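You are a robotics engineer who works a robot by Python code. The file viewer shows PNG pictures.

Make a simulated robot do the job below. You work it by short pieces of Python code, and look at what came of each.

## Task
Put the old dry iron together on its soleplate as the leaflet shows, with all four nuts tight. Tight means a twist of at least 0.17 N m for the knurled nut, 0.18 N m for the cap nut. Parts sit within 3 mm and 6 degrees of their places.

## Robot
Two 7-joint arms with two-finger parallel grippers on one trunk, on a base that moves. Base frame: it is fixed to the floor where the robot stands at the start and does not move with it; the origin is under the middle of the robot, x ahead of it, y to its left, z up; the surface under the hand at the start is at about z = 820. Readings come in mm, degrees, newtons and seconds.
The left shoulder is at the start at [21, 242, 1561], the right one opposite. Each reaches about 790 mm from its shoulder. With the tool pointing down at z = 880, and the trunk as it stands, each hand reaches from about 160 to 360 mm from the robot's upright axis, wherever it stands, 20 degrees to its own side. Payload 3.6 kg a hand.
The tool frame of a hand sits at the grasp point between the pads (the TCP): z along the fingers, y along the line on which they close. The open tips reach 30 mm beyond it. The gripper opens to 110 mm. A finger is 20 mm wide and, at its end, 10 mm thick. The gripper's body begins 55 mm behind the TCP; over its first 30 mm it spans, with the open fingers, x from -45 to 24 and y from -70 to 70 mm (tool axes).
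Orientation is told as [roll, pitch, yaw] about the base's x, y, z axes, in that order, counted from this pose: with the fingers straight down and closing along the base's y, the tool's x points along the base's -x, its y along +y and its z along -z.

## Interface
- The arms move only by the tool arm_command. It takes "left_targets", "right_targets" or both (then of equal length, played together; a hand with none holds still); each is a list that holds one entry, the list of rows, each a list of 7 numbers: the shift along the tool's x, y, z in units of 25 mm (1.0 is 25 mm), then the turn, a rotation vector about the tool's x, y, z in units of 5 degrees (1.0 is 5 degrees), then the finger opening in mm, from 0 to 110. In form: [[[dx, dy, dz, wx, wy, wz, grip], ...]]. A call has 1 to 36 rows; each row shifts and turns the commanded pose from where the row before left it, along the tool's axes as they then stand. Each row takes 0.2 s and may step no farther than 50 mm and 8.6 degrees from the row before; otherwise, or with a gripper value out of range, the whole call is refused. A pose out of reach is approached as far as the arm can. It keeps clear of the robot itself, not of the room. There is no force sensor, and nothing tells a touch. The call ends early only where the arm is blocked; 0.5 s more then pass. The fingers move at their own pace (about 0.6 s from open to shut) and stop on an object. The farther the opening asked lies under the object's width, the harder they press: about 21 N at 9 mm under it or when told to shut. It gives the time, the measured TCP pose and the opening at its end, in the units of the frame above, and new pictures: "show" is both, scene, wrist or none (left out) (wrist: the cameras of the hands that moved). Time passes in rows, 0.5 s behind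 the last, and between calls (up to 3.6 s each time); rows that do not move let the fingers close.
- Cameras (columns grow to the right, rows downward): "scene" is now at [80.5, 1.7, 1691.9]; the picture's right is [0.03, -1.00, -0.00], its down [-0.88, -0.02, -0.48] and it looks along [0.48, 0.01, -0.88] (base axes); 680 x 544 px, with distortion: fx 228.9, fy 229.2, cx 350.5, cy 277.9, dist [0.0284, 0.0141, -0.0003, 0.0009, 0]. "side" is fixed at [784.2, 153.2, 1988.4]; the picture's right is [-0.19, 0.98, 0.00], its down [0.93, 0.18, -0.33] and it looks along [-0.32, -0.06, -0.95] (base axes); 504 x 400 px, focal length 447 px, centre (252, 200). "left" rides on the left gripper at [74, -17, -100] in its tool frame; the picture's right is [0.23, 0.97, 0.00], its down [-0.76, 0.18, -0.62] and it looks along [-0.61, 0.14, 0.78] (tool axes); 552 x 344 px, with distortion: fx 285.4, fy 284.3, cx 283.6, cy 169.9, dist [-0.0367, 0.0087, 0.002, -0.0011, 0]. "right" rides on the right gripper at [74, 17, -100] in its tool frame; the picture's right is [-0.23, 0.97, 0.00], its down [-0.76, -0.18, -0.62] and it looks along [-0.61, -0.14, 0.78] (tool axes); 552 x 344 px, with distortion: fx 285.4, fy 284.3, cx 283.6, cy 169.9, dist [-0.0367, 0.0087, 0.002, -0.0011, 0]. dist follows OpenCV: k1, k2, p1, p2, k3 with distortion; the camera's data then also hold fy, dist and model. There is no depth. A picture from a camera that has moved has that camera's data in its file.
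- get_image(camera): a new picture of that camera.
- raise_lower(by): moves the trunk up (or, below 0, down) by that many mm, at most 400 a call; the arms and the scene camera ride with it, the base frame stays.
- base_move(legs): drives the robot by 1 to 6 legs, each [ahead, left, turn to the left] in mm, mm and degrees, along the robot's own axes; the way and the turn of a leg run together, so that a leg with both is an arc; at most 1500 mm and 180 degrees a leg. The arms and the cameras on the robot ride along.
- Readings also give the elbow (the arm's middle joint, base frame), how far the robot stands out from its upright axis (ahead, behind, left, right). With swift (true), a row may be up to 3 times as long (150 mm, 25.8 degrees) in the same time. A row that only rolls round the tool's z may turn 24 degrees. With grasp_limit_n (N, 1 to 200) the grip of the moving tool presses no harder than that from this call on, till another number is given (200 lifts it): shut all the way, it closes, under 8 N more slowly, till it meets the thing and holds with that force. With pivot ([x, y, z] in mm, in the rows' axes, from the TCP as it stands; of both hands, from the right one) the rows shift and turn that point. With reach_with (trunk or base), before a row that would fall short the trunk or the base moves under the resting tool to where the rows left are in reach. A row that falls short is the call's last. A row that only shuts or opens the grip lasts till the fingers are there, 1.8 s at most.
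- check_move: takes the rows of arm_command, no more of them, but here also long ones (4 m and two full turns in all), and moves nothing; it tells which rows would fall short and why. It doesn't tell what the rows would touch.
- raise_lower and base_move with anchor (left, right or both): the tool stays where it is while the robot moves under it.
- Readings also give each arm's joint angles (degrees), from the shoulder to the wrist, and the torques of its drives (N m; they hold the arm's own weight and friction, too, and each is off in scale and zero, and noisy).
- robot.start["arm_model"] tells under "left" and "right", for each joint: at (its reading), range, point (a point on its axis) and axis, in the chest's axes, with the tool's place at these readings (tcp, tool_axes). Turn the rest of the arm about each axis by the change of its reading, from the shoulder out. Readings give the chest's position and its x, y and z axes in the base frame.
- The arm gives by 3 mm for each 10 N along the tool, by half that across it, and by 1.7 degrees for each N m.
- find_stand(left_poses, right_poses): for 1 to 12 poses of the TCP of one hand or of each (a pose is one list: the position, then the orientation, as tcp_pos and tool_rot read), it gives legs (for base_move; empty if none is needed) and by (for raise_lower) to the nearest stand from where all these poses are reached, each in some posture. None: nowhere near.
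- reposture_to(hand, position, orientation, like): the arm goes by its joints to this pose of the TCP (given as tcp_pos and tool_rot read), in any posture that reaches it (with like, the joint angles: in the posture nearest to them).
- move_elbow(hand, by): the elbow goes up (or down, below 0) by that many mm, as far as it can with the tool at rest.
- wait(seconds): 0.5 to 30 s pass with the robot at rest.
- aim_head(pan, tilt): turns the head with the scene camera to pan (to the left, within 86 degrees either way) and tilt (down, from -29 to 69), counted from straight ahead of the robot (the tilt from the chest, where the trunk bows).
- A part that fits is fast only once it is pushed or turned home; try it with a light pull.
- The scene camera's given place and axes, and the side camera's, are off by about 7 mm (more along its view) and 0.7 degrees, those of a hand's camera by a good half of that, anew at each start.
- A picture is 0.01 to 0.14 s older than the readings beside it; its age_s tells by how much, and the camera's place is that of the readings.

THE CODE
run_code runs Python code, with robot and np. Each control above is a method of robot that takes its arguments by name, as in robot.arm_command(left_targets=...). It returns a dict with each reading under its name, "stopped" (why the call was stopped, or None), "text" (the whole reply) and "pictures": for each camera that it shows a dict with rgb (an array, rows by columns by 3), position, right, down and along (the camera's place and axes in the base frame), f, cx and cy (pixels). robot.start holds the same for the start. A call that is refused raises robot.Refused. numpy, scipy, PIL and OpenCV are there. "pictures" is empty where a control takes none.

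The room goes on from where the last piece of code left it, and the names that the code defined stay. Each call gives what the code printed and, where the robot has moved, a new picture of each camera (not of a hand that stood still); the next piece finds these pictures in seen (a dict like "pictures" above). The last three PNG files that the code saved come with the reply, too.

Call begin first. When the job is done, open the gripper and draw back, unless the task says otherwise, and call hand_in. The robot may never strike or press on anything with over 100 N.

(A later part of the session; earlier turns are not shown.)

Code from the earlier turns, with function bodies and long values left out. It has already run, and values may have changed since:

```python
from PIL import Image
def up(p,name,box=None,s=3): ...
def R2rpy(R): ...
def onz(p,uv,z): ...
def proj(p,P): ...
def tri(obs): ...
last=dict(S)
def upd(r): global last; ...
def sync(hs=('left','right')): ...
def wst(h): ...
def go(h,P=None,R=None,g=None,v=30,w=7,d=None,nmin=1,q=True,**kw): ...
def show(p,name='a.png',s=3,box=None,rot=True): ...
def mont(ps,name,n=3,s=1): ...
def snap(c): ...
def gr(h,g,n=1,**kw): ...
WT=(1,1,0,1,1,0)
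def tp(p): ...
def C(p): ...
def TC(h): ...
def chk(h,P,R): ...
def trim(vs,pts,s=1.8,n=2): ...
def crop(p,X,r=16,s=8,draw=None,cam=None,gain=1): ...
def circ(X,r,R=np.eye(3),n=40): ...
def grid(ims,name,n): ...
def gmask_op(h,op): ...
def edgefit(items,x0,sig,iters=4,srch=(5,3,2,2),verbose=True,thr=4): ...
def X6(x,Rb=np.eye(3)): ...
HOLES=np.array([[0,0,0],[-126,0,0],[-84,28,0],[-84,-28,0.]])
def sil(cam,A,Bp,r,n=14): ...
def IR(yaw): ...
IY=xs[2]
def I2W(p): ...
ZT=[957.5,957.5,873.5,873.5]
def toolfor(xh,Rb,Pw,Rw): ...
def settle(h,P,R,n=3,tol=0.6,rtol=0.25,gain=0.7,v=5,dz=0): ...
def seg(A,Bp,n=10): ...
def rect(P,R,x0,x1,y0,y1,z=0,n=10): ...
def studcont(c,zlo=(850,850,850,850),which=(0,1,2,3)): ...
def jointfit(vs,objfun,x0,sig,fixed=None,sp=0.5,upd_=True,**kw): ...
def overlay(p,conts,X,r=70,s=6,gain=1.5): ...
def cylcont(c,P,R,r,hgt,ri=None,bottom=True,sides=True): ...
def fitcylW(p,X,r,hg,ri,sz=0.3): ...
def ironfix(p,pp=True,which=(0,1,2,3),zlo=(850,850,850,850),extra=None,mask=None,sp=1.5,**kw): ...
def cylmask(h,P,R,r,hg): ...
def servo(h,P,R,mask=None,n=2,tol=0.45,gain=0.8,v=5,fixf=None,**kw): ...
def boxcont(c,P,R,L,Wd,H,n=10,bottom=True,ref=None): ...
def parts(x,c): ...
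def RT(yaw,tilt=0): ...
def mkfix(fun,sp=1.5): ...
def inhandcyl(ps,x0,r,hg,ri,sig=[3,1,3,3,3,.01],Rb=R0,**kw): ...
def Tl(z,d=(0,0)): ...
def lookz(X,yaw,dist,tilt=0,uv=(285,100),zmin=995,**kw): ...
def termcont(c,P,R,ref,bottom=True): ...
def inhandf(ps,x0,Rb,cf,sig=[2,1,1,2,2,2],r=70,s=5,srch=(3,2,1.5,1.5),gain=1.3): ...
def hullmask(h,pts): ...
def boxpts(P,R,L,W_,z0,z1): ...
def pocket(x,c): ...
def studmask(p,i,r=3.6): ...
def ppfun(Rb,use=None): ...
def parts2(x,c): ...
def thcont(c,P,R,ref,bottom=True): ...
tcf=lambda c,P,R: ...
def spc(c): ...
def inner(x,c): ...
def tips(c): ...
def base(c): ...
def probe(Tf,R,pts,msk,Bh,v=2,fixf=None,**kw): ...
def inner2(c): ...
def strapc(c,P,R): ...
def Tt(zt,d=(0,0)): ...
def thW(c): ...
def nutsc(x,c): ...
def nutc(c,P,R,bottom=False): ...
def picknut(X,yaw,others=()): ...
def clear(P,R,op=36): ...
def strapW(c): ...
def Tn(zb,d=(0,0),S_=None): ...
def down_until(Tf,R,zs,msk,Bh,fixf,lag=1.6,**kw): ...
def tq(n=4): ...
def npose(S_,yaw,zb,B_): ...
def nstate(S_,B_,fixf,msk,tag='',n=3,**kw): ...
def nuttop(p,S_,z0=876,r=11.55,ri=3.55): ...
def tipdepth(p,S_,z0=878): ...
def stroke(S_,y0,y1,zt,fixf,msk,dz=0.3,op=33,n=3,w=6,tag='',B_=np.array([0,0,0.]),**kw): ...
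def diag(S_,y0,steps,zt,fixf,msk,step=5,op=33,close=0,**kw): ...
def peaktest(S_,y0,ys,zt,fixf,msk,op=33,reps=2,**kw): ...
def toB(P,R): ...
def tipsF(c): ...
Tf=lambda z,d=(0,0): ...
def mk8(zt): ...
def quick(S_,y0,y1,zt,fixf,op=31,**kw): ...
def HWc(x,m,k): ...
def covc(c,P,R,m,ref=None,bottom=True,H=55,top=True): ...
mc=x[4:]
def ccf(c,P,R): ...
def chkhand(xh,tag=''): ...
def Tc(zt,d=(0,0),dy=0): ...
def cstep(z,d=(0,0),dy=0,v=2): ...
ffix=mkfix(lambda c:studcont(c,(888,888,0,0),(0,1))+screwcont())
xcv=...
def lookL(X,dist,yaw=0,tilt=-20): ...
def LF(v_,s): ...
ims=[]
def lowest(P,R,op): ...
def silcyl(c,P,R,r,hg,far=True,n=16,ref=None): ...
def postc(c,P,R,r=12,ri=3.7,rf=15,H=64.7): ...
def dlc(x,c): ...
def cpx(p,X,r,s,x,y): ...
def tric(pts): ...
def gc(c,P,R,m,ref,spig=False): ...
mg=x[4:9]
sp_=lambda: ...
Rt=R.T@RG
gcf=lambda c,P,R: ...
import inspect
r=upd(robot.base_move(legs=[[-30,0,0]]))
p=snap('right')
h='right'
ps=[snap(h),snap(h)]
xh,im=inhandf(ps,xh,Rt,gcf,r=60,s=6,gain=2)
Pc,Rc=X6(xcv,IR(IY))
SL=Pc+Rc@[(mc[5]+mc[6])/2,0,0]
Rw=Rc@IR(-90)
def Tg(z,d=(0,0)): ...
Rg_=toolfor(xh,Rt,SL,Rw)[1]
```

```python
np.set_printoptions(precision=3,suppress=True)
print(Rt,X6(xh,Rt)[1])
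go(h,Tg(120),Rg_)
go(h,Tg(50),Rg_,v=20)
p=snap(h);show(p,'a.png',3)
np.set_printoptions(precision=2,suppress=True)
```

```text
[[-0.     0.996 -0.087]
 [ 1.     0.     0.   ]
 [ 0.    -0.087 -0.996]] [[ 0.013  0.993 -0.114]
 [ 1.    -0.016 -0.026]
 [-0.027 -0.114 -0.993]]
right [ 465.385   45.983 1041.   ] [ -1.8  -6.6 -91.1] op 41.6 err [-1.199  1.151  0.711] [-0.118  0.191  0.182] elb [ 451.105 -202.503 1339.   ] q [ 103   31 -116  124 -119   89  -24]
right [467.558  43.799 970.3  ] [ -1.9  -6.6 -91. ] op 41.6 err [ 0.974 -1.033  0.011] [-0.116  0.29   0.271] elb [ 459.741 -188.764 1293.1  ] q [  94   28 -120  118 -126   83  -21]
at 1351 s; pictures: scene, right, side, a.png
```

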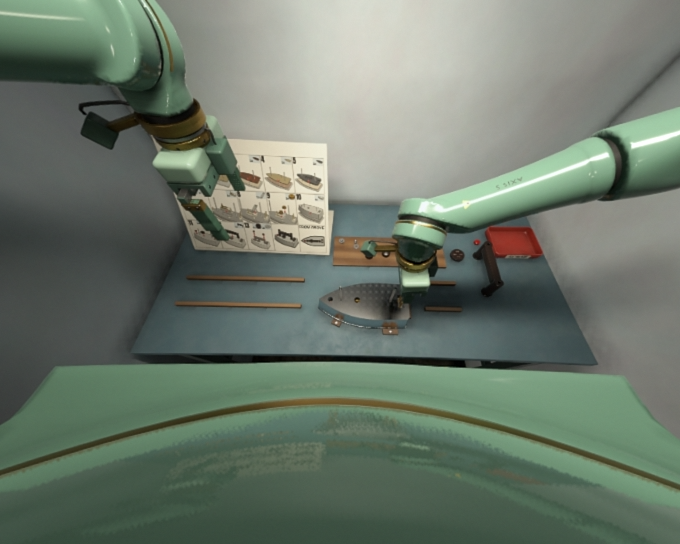

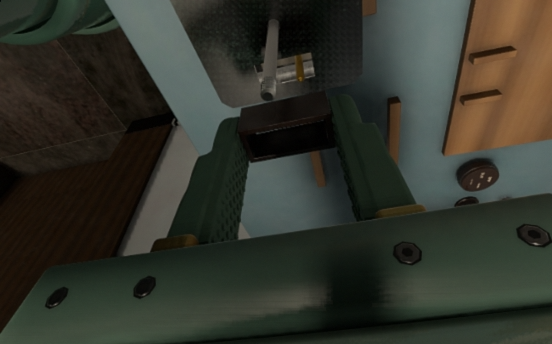

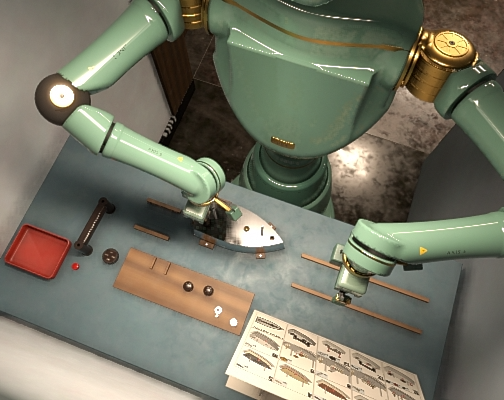

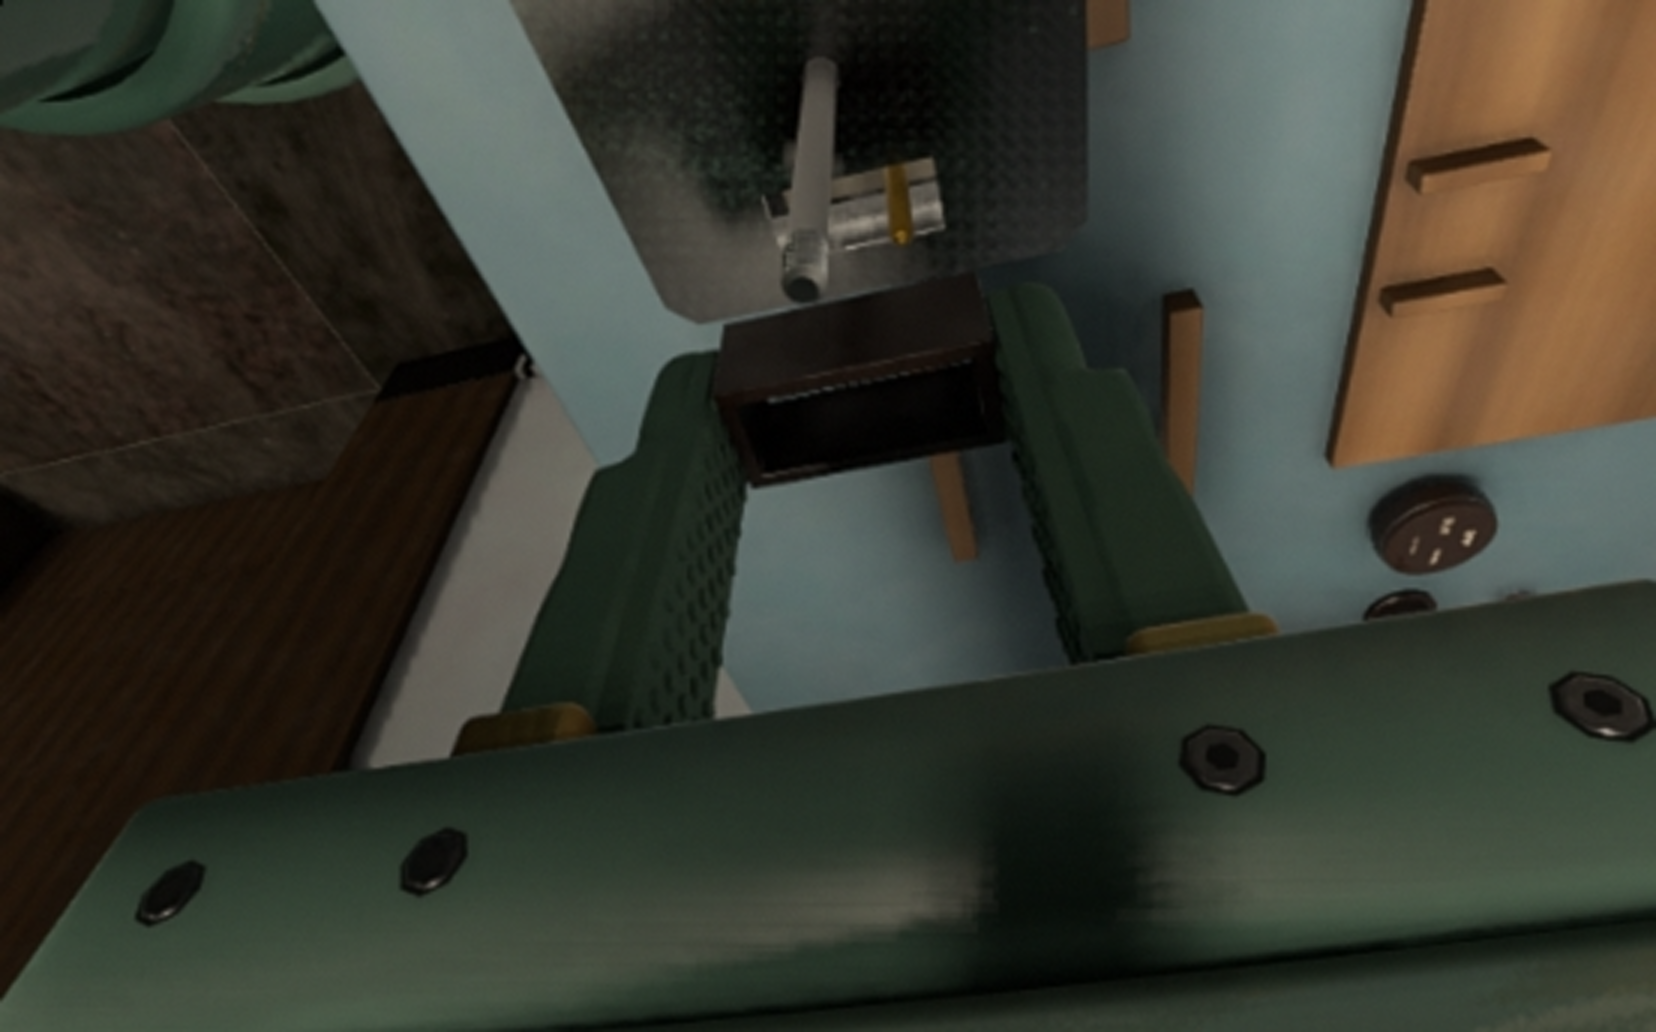

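```python
vs=[p]
for d,z in(((14,-6),50),((-22,-6),50),((0,-22),40),((0,-8),30)):
    go(h,Tg(z,d),Rg_,v=20,q=False);vs.append(snap(h))
def slotc(c,P,R,m):
    return rect(P,R,m[5],m[6],-m[7],m[7])+[(circ(P+R@HOLES[1],m[0],R,16)[:-1],None),(seg(P+R@[m[12],-38,0],P+R@[m[12],38,0],16),None)]
ims=[overlay(q,covc(C(q),Pc,Rc,mc,bottom=False)+studcont(C(q),885,(1,)),SL,r=70,s=4,gain=1.6) for q in vs]
grid(ims,'a.png',3)
```

```text
Traceback (most recent call last):
  File "code186", line 6, in <module>
    ims=[overlay(q,covc(C(q),Pc,Rc,mc,bottom=False)+studcont(C(q),885,(1,)),SL,r=70,s=4,gain=1.6) for q in vs]
                                                    ~~~~~~~~^^^^^^^^^^^^^^^
  File "code75", line 9, in studcont
    out+=sil(c,Qs+[0,0,zlo[i]],Qs+[0,0,zt-3],2.83,24 if i<2 else 10)
                       ~~~^^^
TypeError: 'int' object is not subscriptable
at 1354 s; pictures: scene, right, side
```

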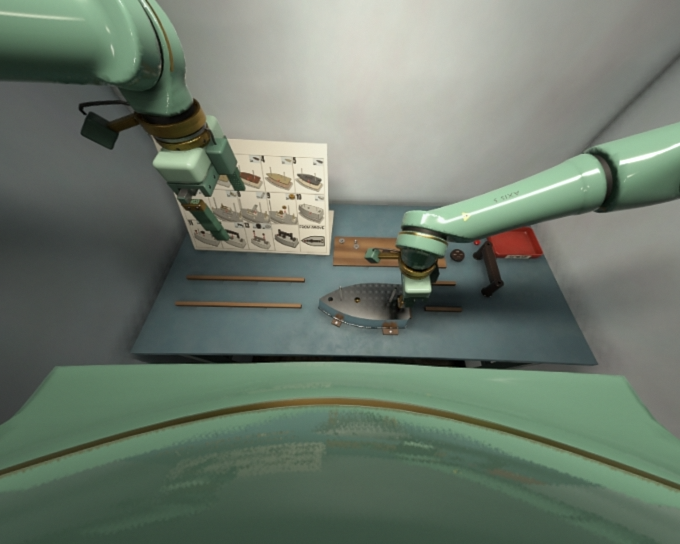

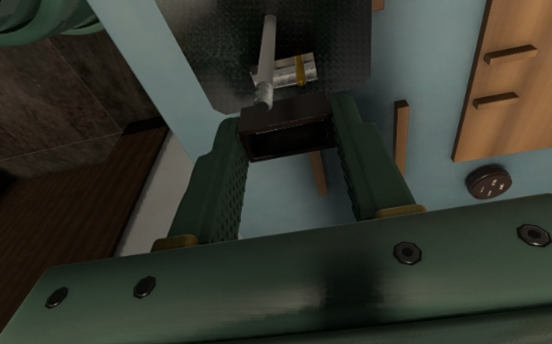

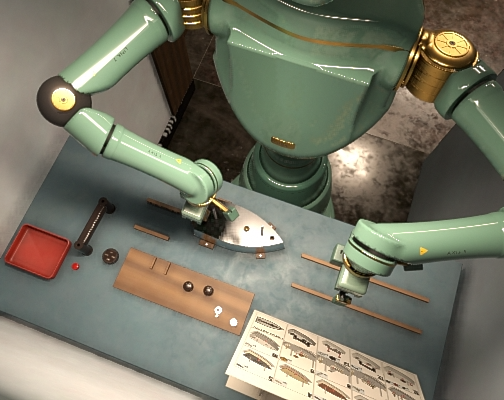

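```python
ims=[overlay(q,covc(C(q),Pc,Rc,mc,bottom=False)+studcont(C(q),[885]*4,(1,)),SL,r=70,s=4,gain=1.6) for q in vs]
grid(ims,'a.png',3)
```

```text
at 1354 s; pictures: a.png
```

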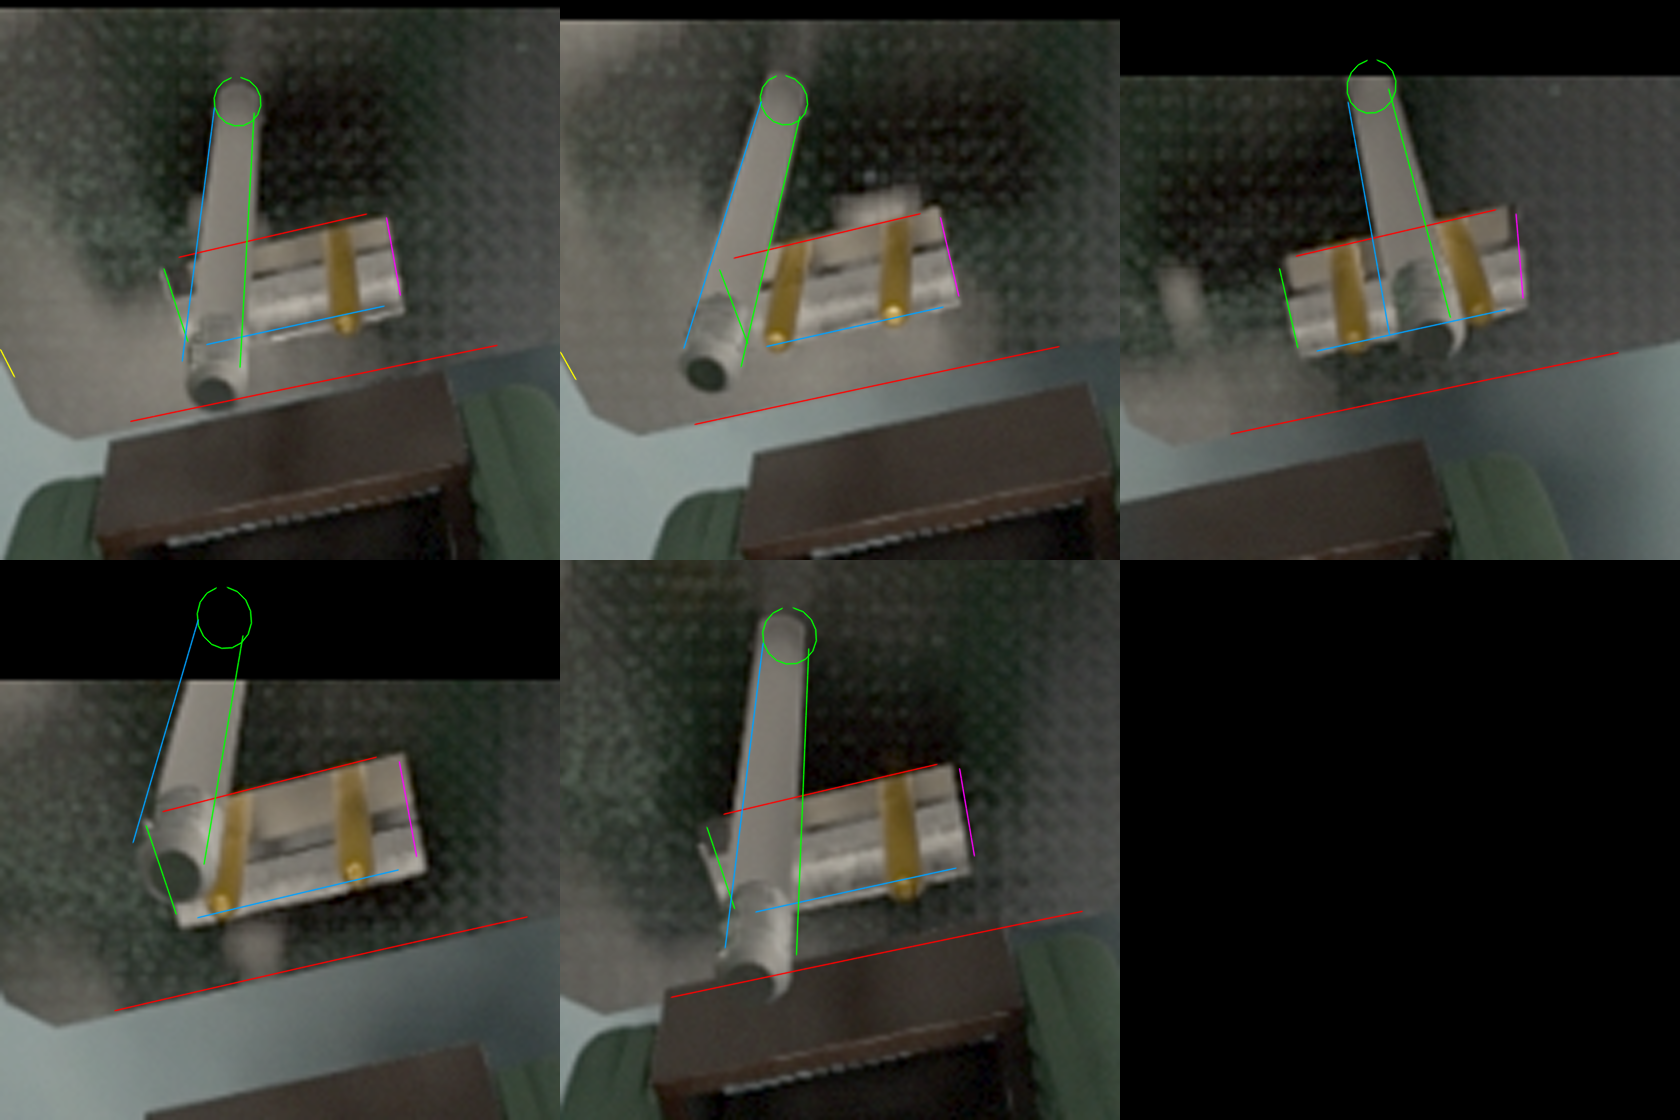

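```python
def fun(x,c):
    m=mc.copy();m[5],m[6],m[7],m[12]=x[2],x[3],x[4],x[5]
    P=Pc+Rc@[0,x[0],0];R=Rc@IR(x[1])
    P=P+Rc@[-154,0,0]-R@[-154,0,0]
    return rect(P,R,m[5],m[6],-m[7],m[7],n=16)+[(seg(P+R@[m[12],-38,0],P+R@[m[12],38,0],16),None)]
def jf2(vs,objfun,x0,sig,fixed,mk,sp=.7,**kw):
    n=len(x0);its=[]
    for i,p in enumerate(vs):
        c=C(p);fx=fixed(c) if fixed else []
        def f1(x,i=i,c=c):
            d=x[n+3*i:n+3*i+3];return [(a-d,po) for a,po in objfun(x[:n],c)]
        def f2(x,i=i,c=c,fx=fx):
            d=x[n+3*i:n+3*i+3];return [(a-d,po) for a,po in fx]
        m1,m2=mk(p)
        its.append((p['rgb'],c,m1,f1))
        if fx:its.append((p['rgb'],c,m2,f2))
    x=edgefit(its,np.r_[x0,np.zeros(3*len(vs))],np.r_[sig,np.full(3*len(vs),sp)],verbose=False,**kw)
    print('jf2',x[:n].round(2).tolist(),'views',x[n:].round(1).tolist())
    for i,p in enumerate(vs):
        P,R=tp(p);p['tp',WT]=(P+x[n+3*i:n+3*i+3],R)
    return x[:n]
Ph,Rh=X6(xh,Rt);gm=hullmask(h,boxpts(Ph,Rh,mg[0],mg[1],-mg[2],0))
mk=lambda p:(gmask_op(h,42)|gm|studmask(p,1),gmask_op(h,42)|gm)
xs=jf2(vs,fun,[0,0,mc[5],mc[6],mc[7],mc[12]],[1,1,1,1,1,1],lambda c:studcont(c,[886]*4,(1,)),mk,srch=(4,3,2,2))
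ims=[overlay(q,fun(xs,C(q))+studcont(C(q),[885]*4,(1,)),SL,r=50,s=6,gain=1.6) for q in vs]
grid(ims,'a.png',3)
xh2,im=inhandf(vs,[0,-.3,15.9,0,0,0],Rt,gcf,sig=[1,1,1,.3,2,.3],r=60,s=8,gain=2);Image.fromarray(im).save('b.png')
```

```text
jf2 [0.58, -0.18, -163.14, -146.78, 17.87, -173.84] views [-0.7, -0.1, -1.6, -0.5, -0.8, -0.1, -0.7, -1.4, -1.5, -1.3, -0.4, -0.7, 0.5, -0.6, -1.3]
edgefit [-0.8, -0.23, 16.87, -0.2, 1.6, 0.08] n 273 med 0.13 sd [0.11, 0.05, 0.19, 0.28, 0.15, 0.19]
at 1354 s; pictures: a.png, b.png
```

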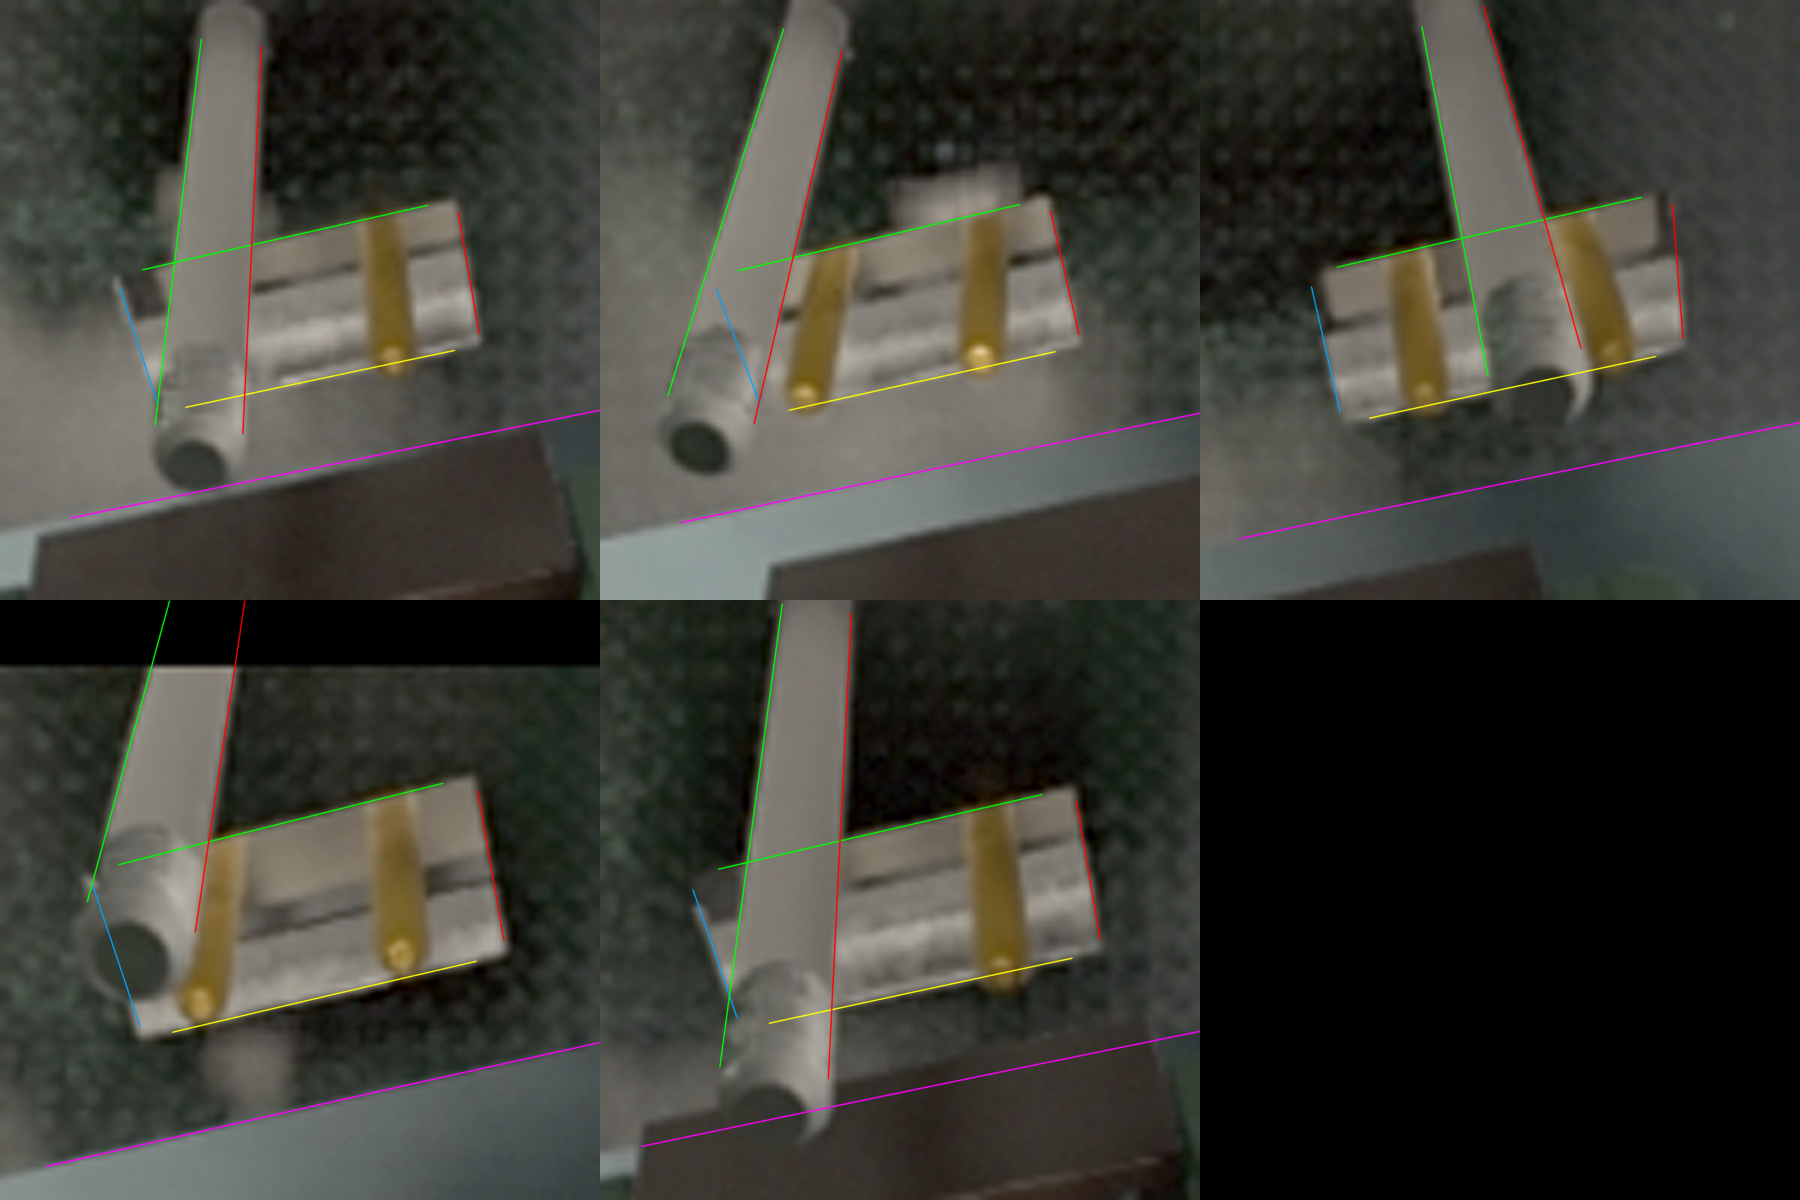

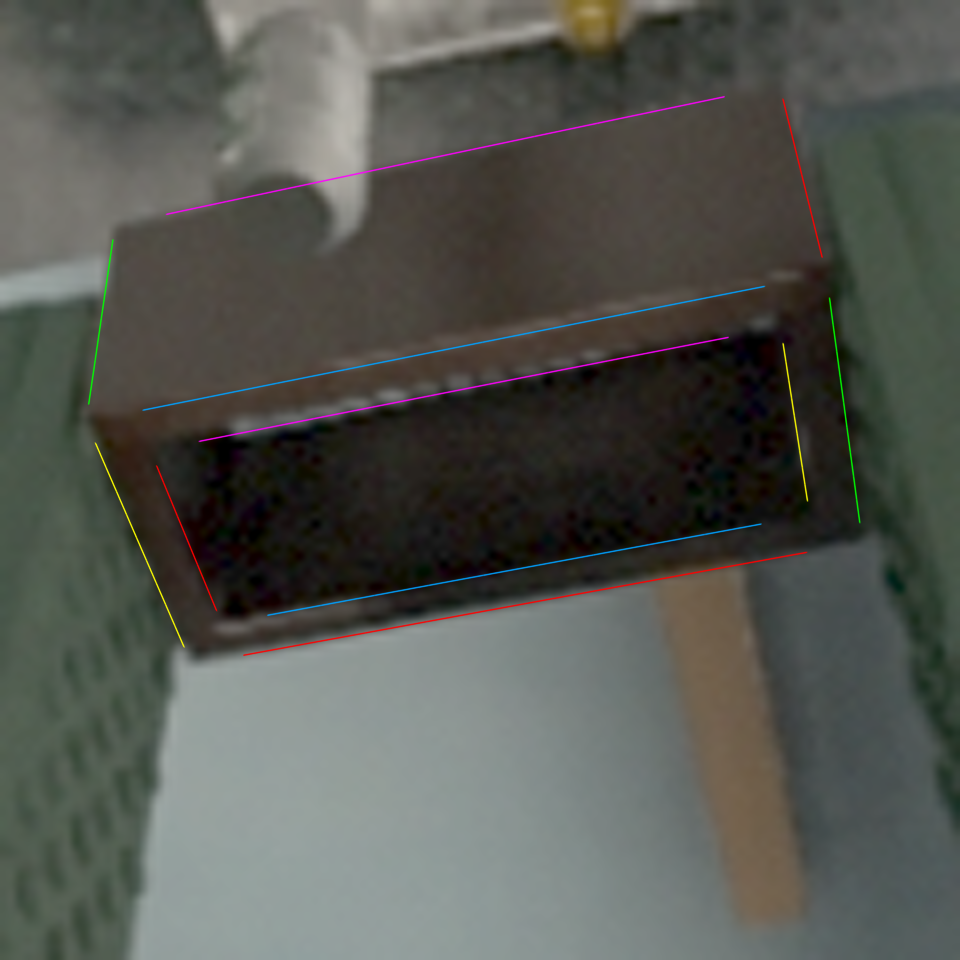

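```python
xh=np.array([-0.5,-0.25,16.5,-0.1,0.9,0.0])
SL=Pc+Rc@[(xs[2]+xs[3])/2,xs[0],0];Rw=Rc@IR(xs[1]-90)
Rg_=toolfor(xh,Rt,SL,Rw)[1]
Ph,Rh=X6(xh,Rt);gm=hullmask(h,boxpts(Ph,Rh,mg[0]+1,mg[1]+1,-mg[2],0));Bh=Ph-Rh[:,2]*mg[2]
# cover side edges near the rear, fitted in the same views
def sidec(x,c):
    xx=np.linspace(-166,-110,20)
    return [(Pc+np.c_[xx,s*(HWc(xx,mc,8)+x[2*i]+x[2*i+1]*(xx+140)/30),0*xx]@Rc.T,None) for i,s in enumerate((1,-1))]
xsd=edgefit([(q['rgb'],C(q),gmask_op(h,42)|gm,lambda x,q=q:sidec(x,None)) for q in vs],np.zeros(4),[1]*4,srch=(3,2,1.5,1.5))
gfix=mkfix(lambda c:sidec(xsd,c)+fun(xs,c)[-1:]+studcont(c,[886]*4,(1,)))
p=servo(h,Tg(22),Rg_,mask=gm,n=3,fixf=gfix)
p=servo(h,Tg(8),Rg_,mask=gm,n=3,fixf=gfix)
im=overlay(p,p['fx']+fun(xs,C(p)),SL,r=110,s=6,gain=1.8);Image.fromarray(im).save('a.png')
```

```text
edgefit [0.58, -0.23, -0.81, -0.11] n 148 med 0.34 sd [0.06, 0.1, 0.06, 0.13]
fix [-0.13, -0.48, -0.86] tool-cmd [-0.47, -1.05, 0.24] [-0.2, -0.1, 0.08]
fix [-0.11, -1.31, -1.2] tool-cmd [-1.12, -0.37, -0.1] [-0.23, -0.1, 0.08]
fix [-0.46, -1.38, -1.49] tool-cmd [0.15, -0.45, 0.88] [0.24, -0.04, 0.04]
fix [-0.96, -1.16, -1.11] tool-cmd [-0.08, -1.3, -0.64] [0.27, -0.11, 0.07]
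fix [-0.45, -1.37, -1.33] tool-cmd [0.34, 0.22, -0.13] [-0.19, -0.01, -0.02]
at 1358 s; pictures: scene, right, side, a.png
```

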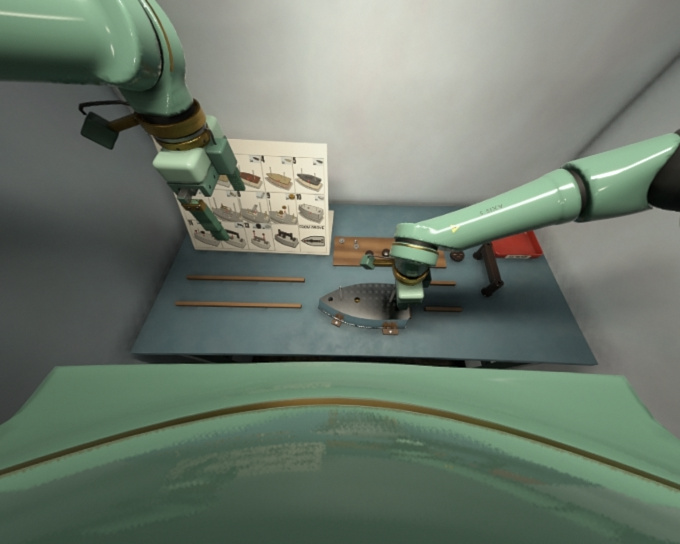

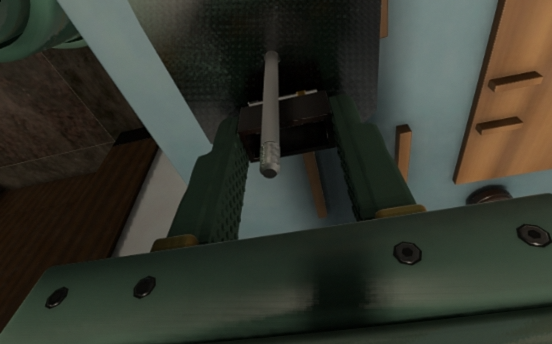

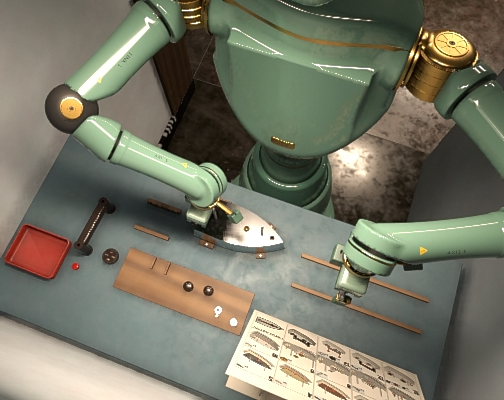

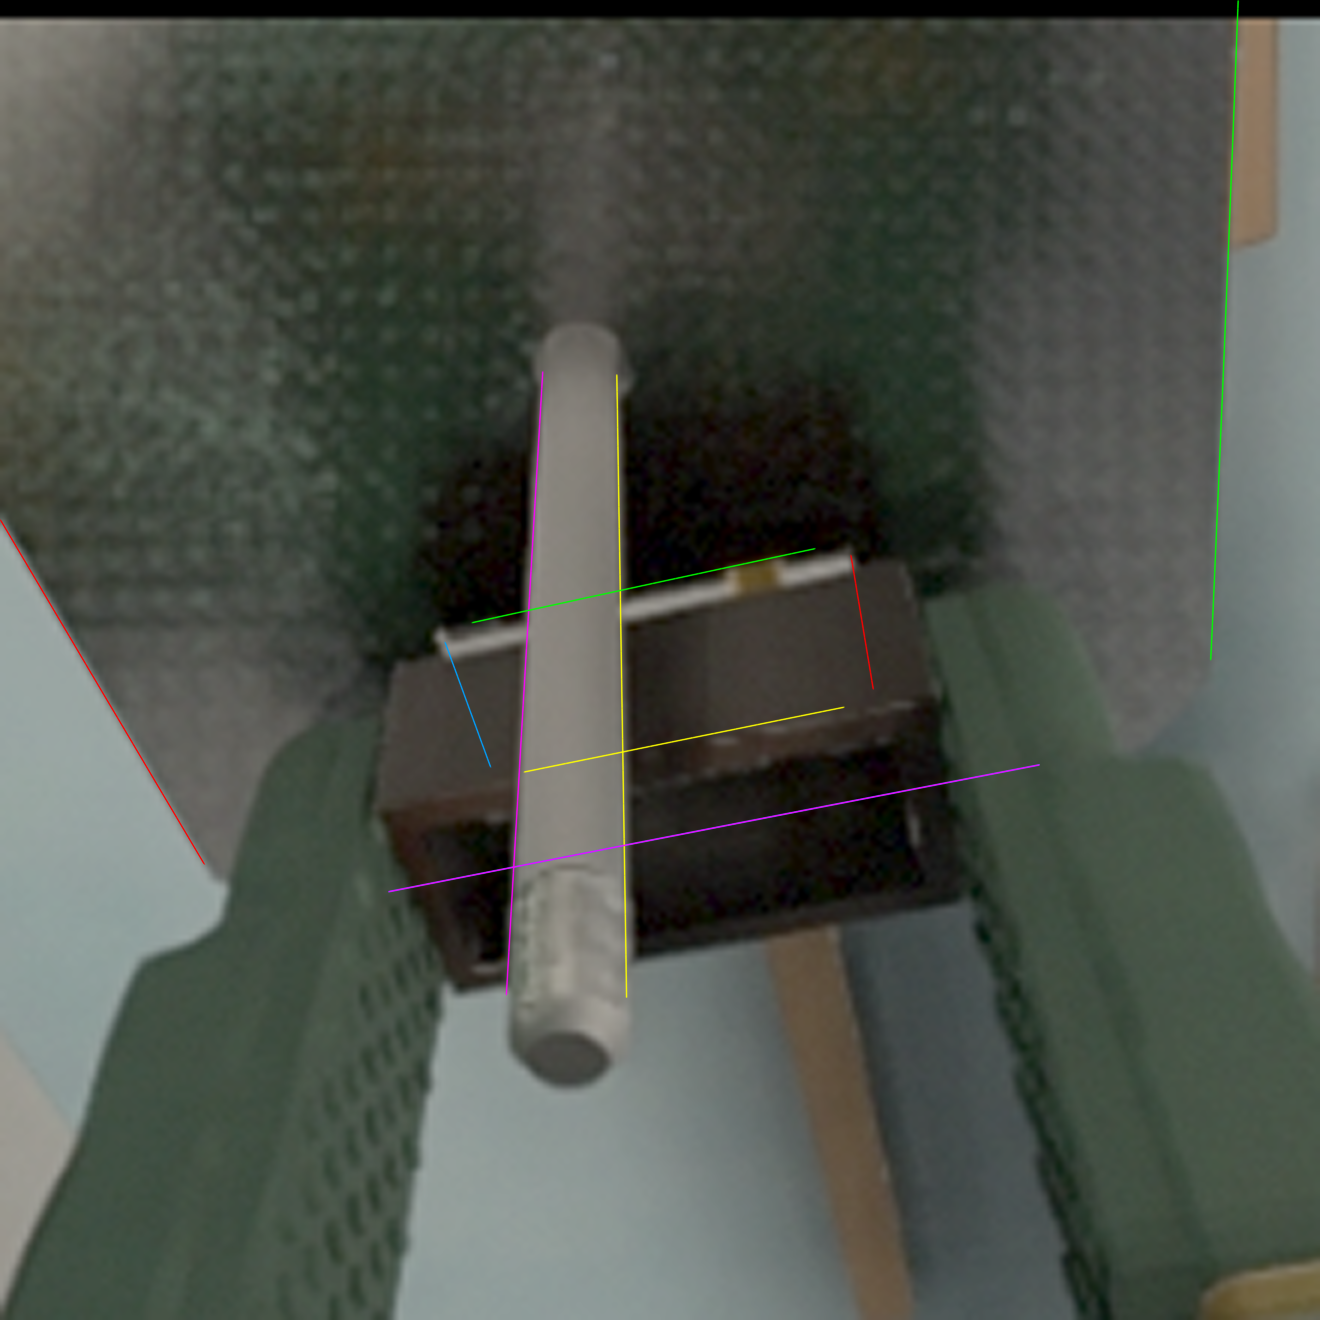

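```python
p,zz=down_until(Tg,Rg_,[5,3,1.5,0,-1.5],gm,Bh,gfix,lag=1.3)
im=overlay(p,p['fx']+fun(xs,C(p)),SL,r=110,s=6,gain=1.8);Image.fromarray(im).save('a.png')
inhandf([p],xh,Rt,gcf,sig=[1,1,1,.3,2,.3],r=60,s=8,gain=2);
```

```text
cmd 5 (0, 0) -> [0.8  0.02 5.39] raw [1.3 1.4 6.1] rot [-0.2 -0.   0.1]
    torq [13.01, -1.28, 5.31, 1.41, -0.2, -0.09, -0.06]
cmd 3 (0, 0) -> [0.16 1.27 3.06] raw [-0.7  1.3  4.4] rot [-0.2 -0.   0.1]
    torq [12.49, -0.61, 5.32, 1.23, -0.17, -0.07, -0.12]
cmd 1.5 (0, 0) -> [0.17 1.01 2.88] raw [-0.6  1.3  4.2] rot [-0.2 -0.   0.1]
    torq [12.23, -1.72, 4.76, 0.93, -0.28, -0.33, -0.15]
edgefit [-0.35, 0.07, 16.15, -0.18, 2.36, 0.14] n 45 med 0.22 sd [0.28, 0.21, 0.47, 0.3, 0.41, 0.26]
at 1359 s; pictures: scene, right, side, a.png
```

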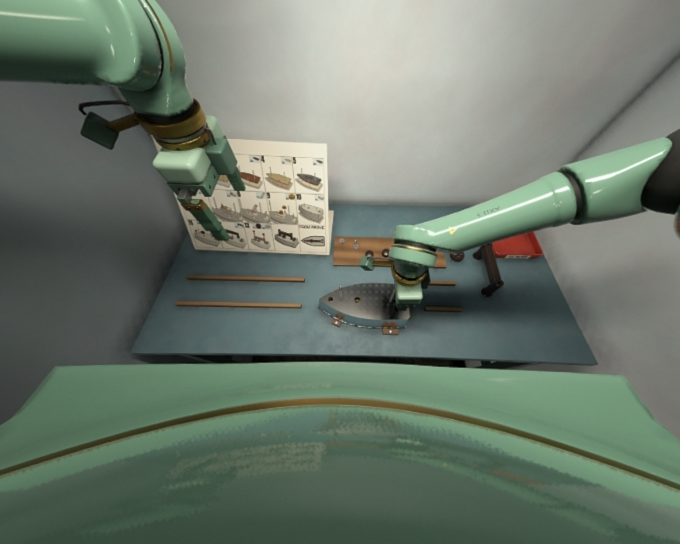

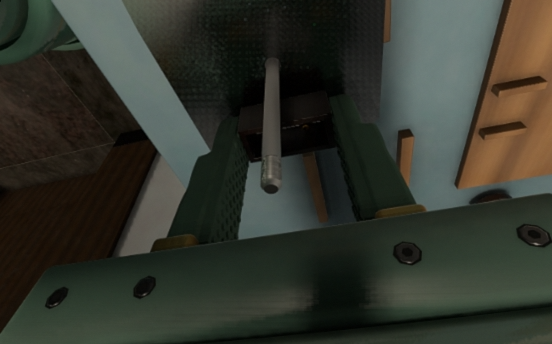

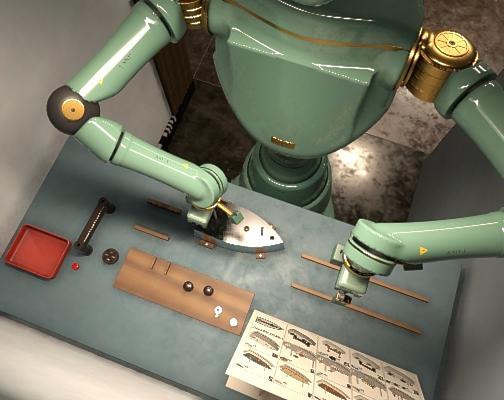

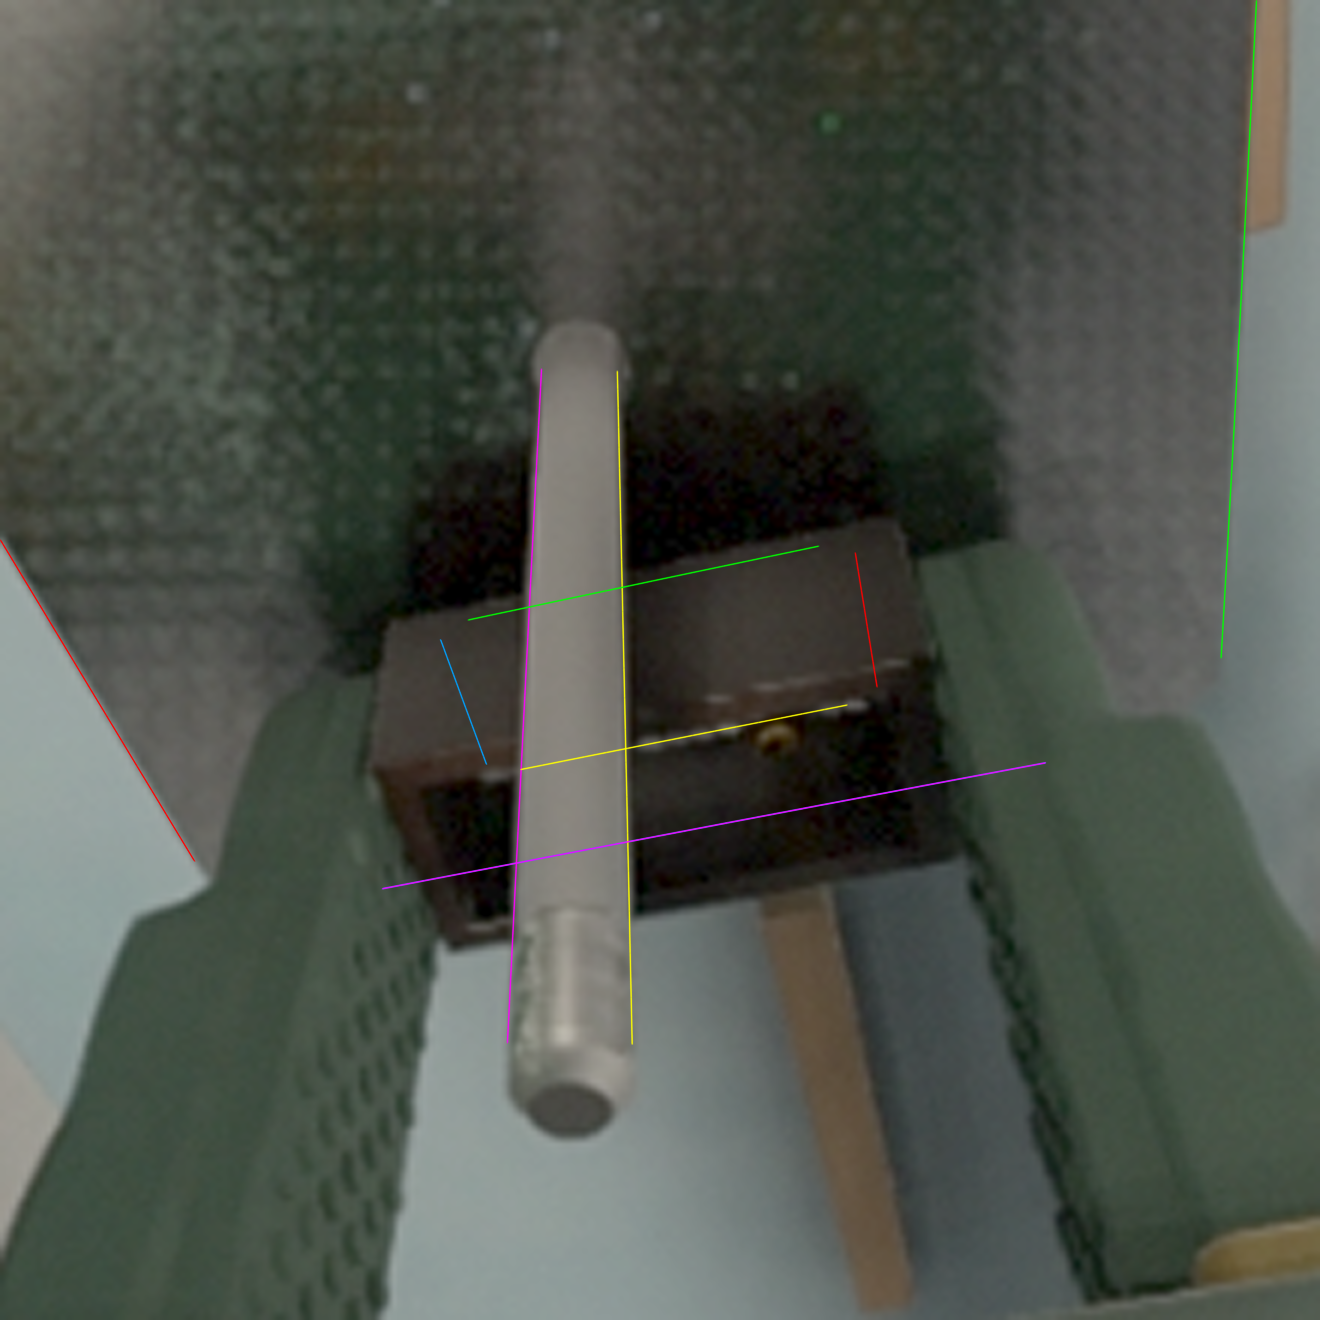

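```python
p=probe(Tg,Rg_,[(2.2,(0,-1.0)),(1.5,(0,-1.6))],gm,Bh,fixf=gfix);print(last['right_joint torques'])
```

```text
cmd 2.2 (0, -1.0) -> [0.2  1.05 2.89] raw [-0.5  1.2  4.2] rot [-0.1 -0.   0.1]
cmd 1.5 (0, -1.6) -> [ 0.09 -1.09  2.71] raw [0.6 2.2 3.6] rot [ 0.  -0.1  0. ]
[12.57, 0.11, 4.31, 1.12, -0.22, 0.1, -0.14]
at 1360 s; pictures: scene, side
```

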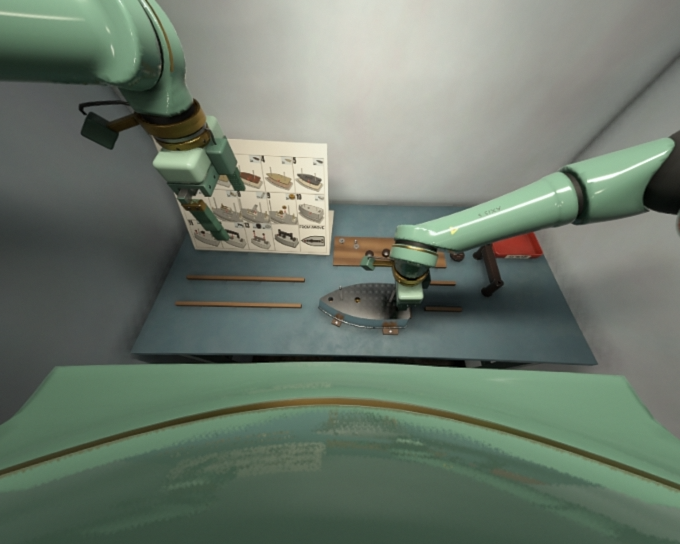

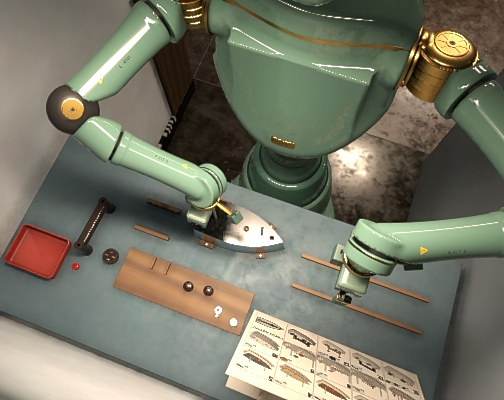

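```python
Q1=I2W(HOLES[1])
def tipc(x,c): return [(circ(Q1+[x[0],x[1],x[2]],x[3],n=16)[:-1],None)]
print(Q1,ZT)
xtip=edgefit([(q['rgb'],C(q),None,lambda x:tipc(x,None)) for q in vs],[0,0,958.7,1.85],[1,1,1,.3],srch=(4,2,1.5,1.5))
gfix=mkfix(lambda c:sidec(xsd,c)+studcont(c,[886]*4,(1,))+tipc(xtip,c)*3)
def meas(p):
    fx=gfix(p,mask=None if 0 else gm&~studmask(p,1,5));P_,R_=tp(p);print((P_+R_@Bh-(Tg(0)+Rg_@Bh)).round(2));return fx
fx=meas(p)
im=overlay(p,fx+fun(xs,C(p)),SL,r=110,s=6,gain=1.8);Image.fromarray(im).save('a.png')
```

```text
[465.39  69.69   0.  ] [958.2, 958.2, 874.5, 874.5]
edgefit [-0.33, -0.61, 959.26, 1.98] n 70 med 0.31 sd [0.11, 0.2, 0.39, 0.04]
fix [0.17, 0.84, -0.22] tool-cmd [0.2, 1.33, 0.99] [0.02, -0.11, 0.02]
[ 0.27 -0.25  2.49]
at 1360 s; pictures: a.png
```

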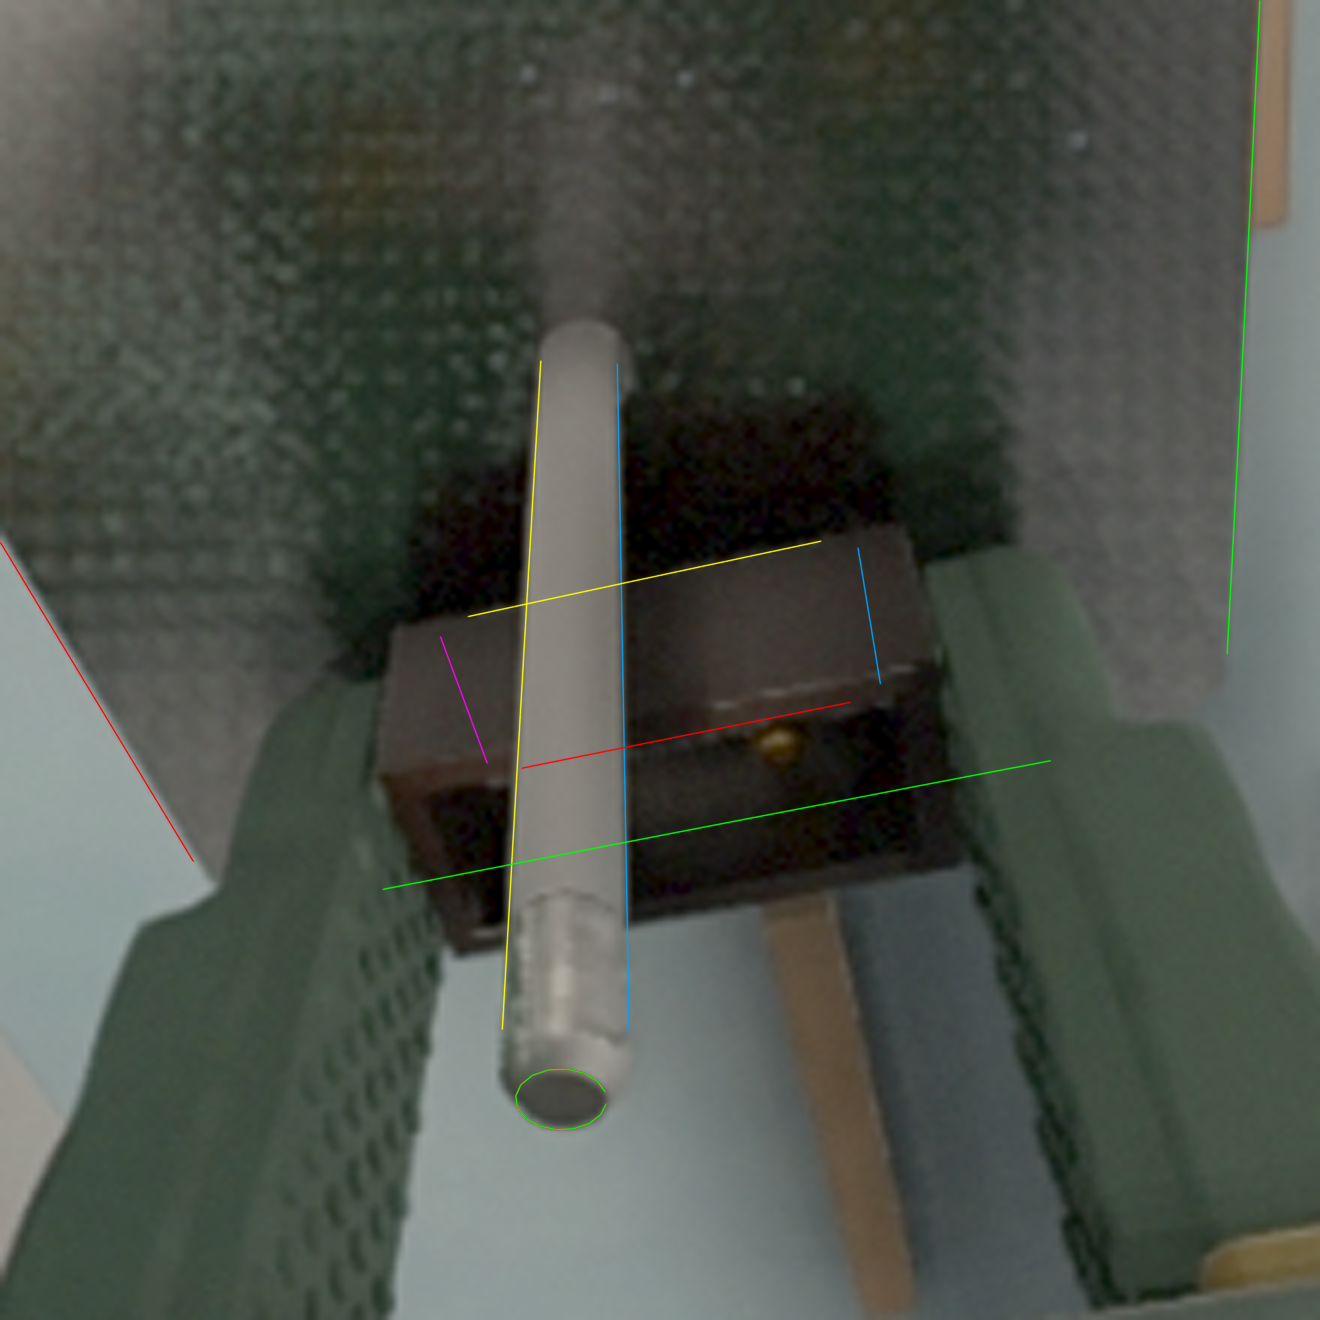

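```python
def pr(pts):
    import io,contextlib
    for z,d in pts:
        go(h,Tg(z,d),Rg_,v=2,q=False);p=snap(h)
        with contextlib.redirect_stdout(io.StringIO()):
            p['fx']=gfix(p,mask=gm&~studmask(p,1,5),srch=(6,3,2,2));gfix(p,mask=gm&~studmask(p,1,5))
        P_,R_=tp(p);print(z,d,(P_+R_@Bh-(Tg(0)+Rg_@Bh)).round(2),'raw',(p['tcp'][0]+R_@Bh-(Tg(0)+Rg_@Bh)).round(1),last['right_joint torques'])
    return p
p=pr([(0.3,(0,-1.4)),(-1,(0,-1.2))])
im=overlay(p,p['fx']+fun(xs,C(p)),SL,r=110,s=6,gain=1.8);Image.fromarray(im).save('a.png')
```

```text
0.3 (0, -1.4) [ 0.31 -0.64  2.25] raw [0.6 2.1 3.6] [11.23, -0.73, 3.07, 1.62, -0.13, 0.03, 0.0]
-1 (0, -1.2) [ 0.28 -0.63  2.25] raw [0.5 2.  3.5] [10.91, -0.85, 3.14, 0.66, -0.32, -0.2, -0.02]
at 1361 s; pictures: scene, side, a.png
```

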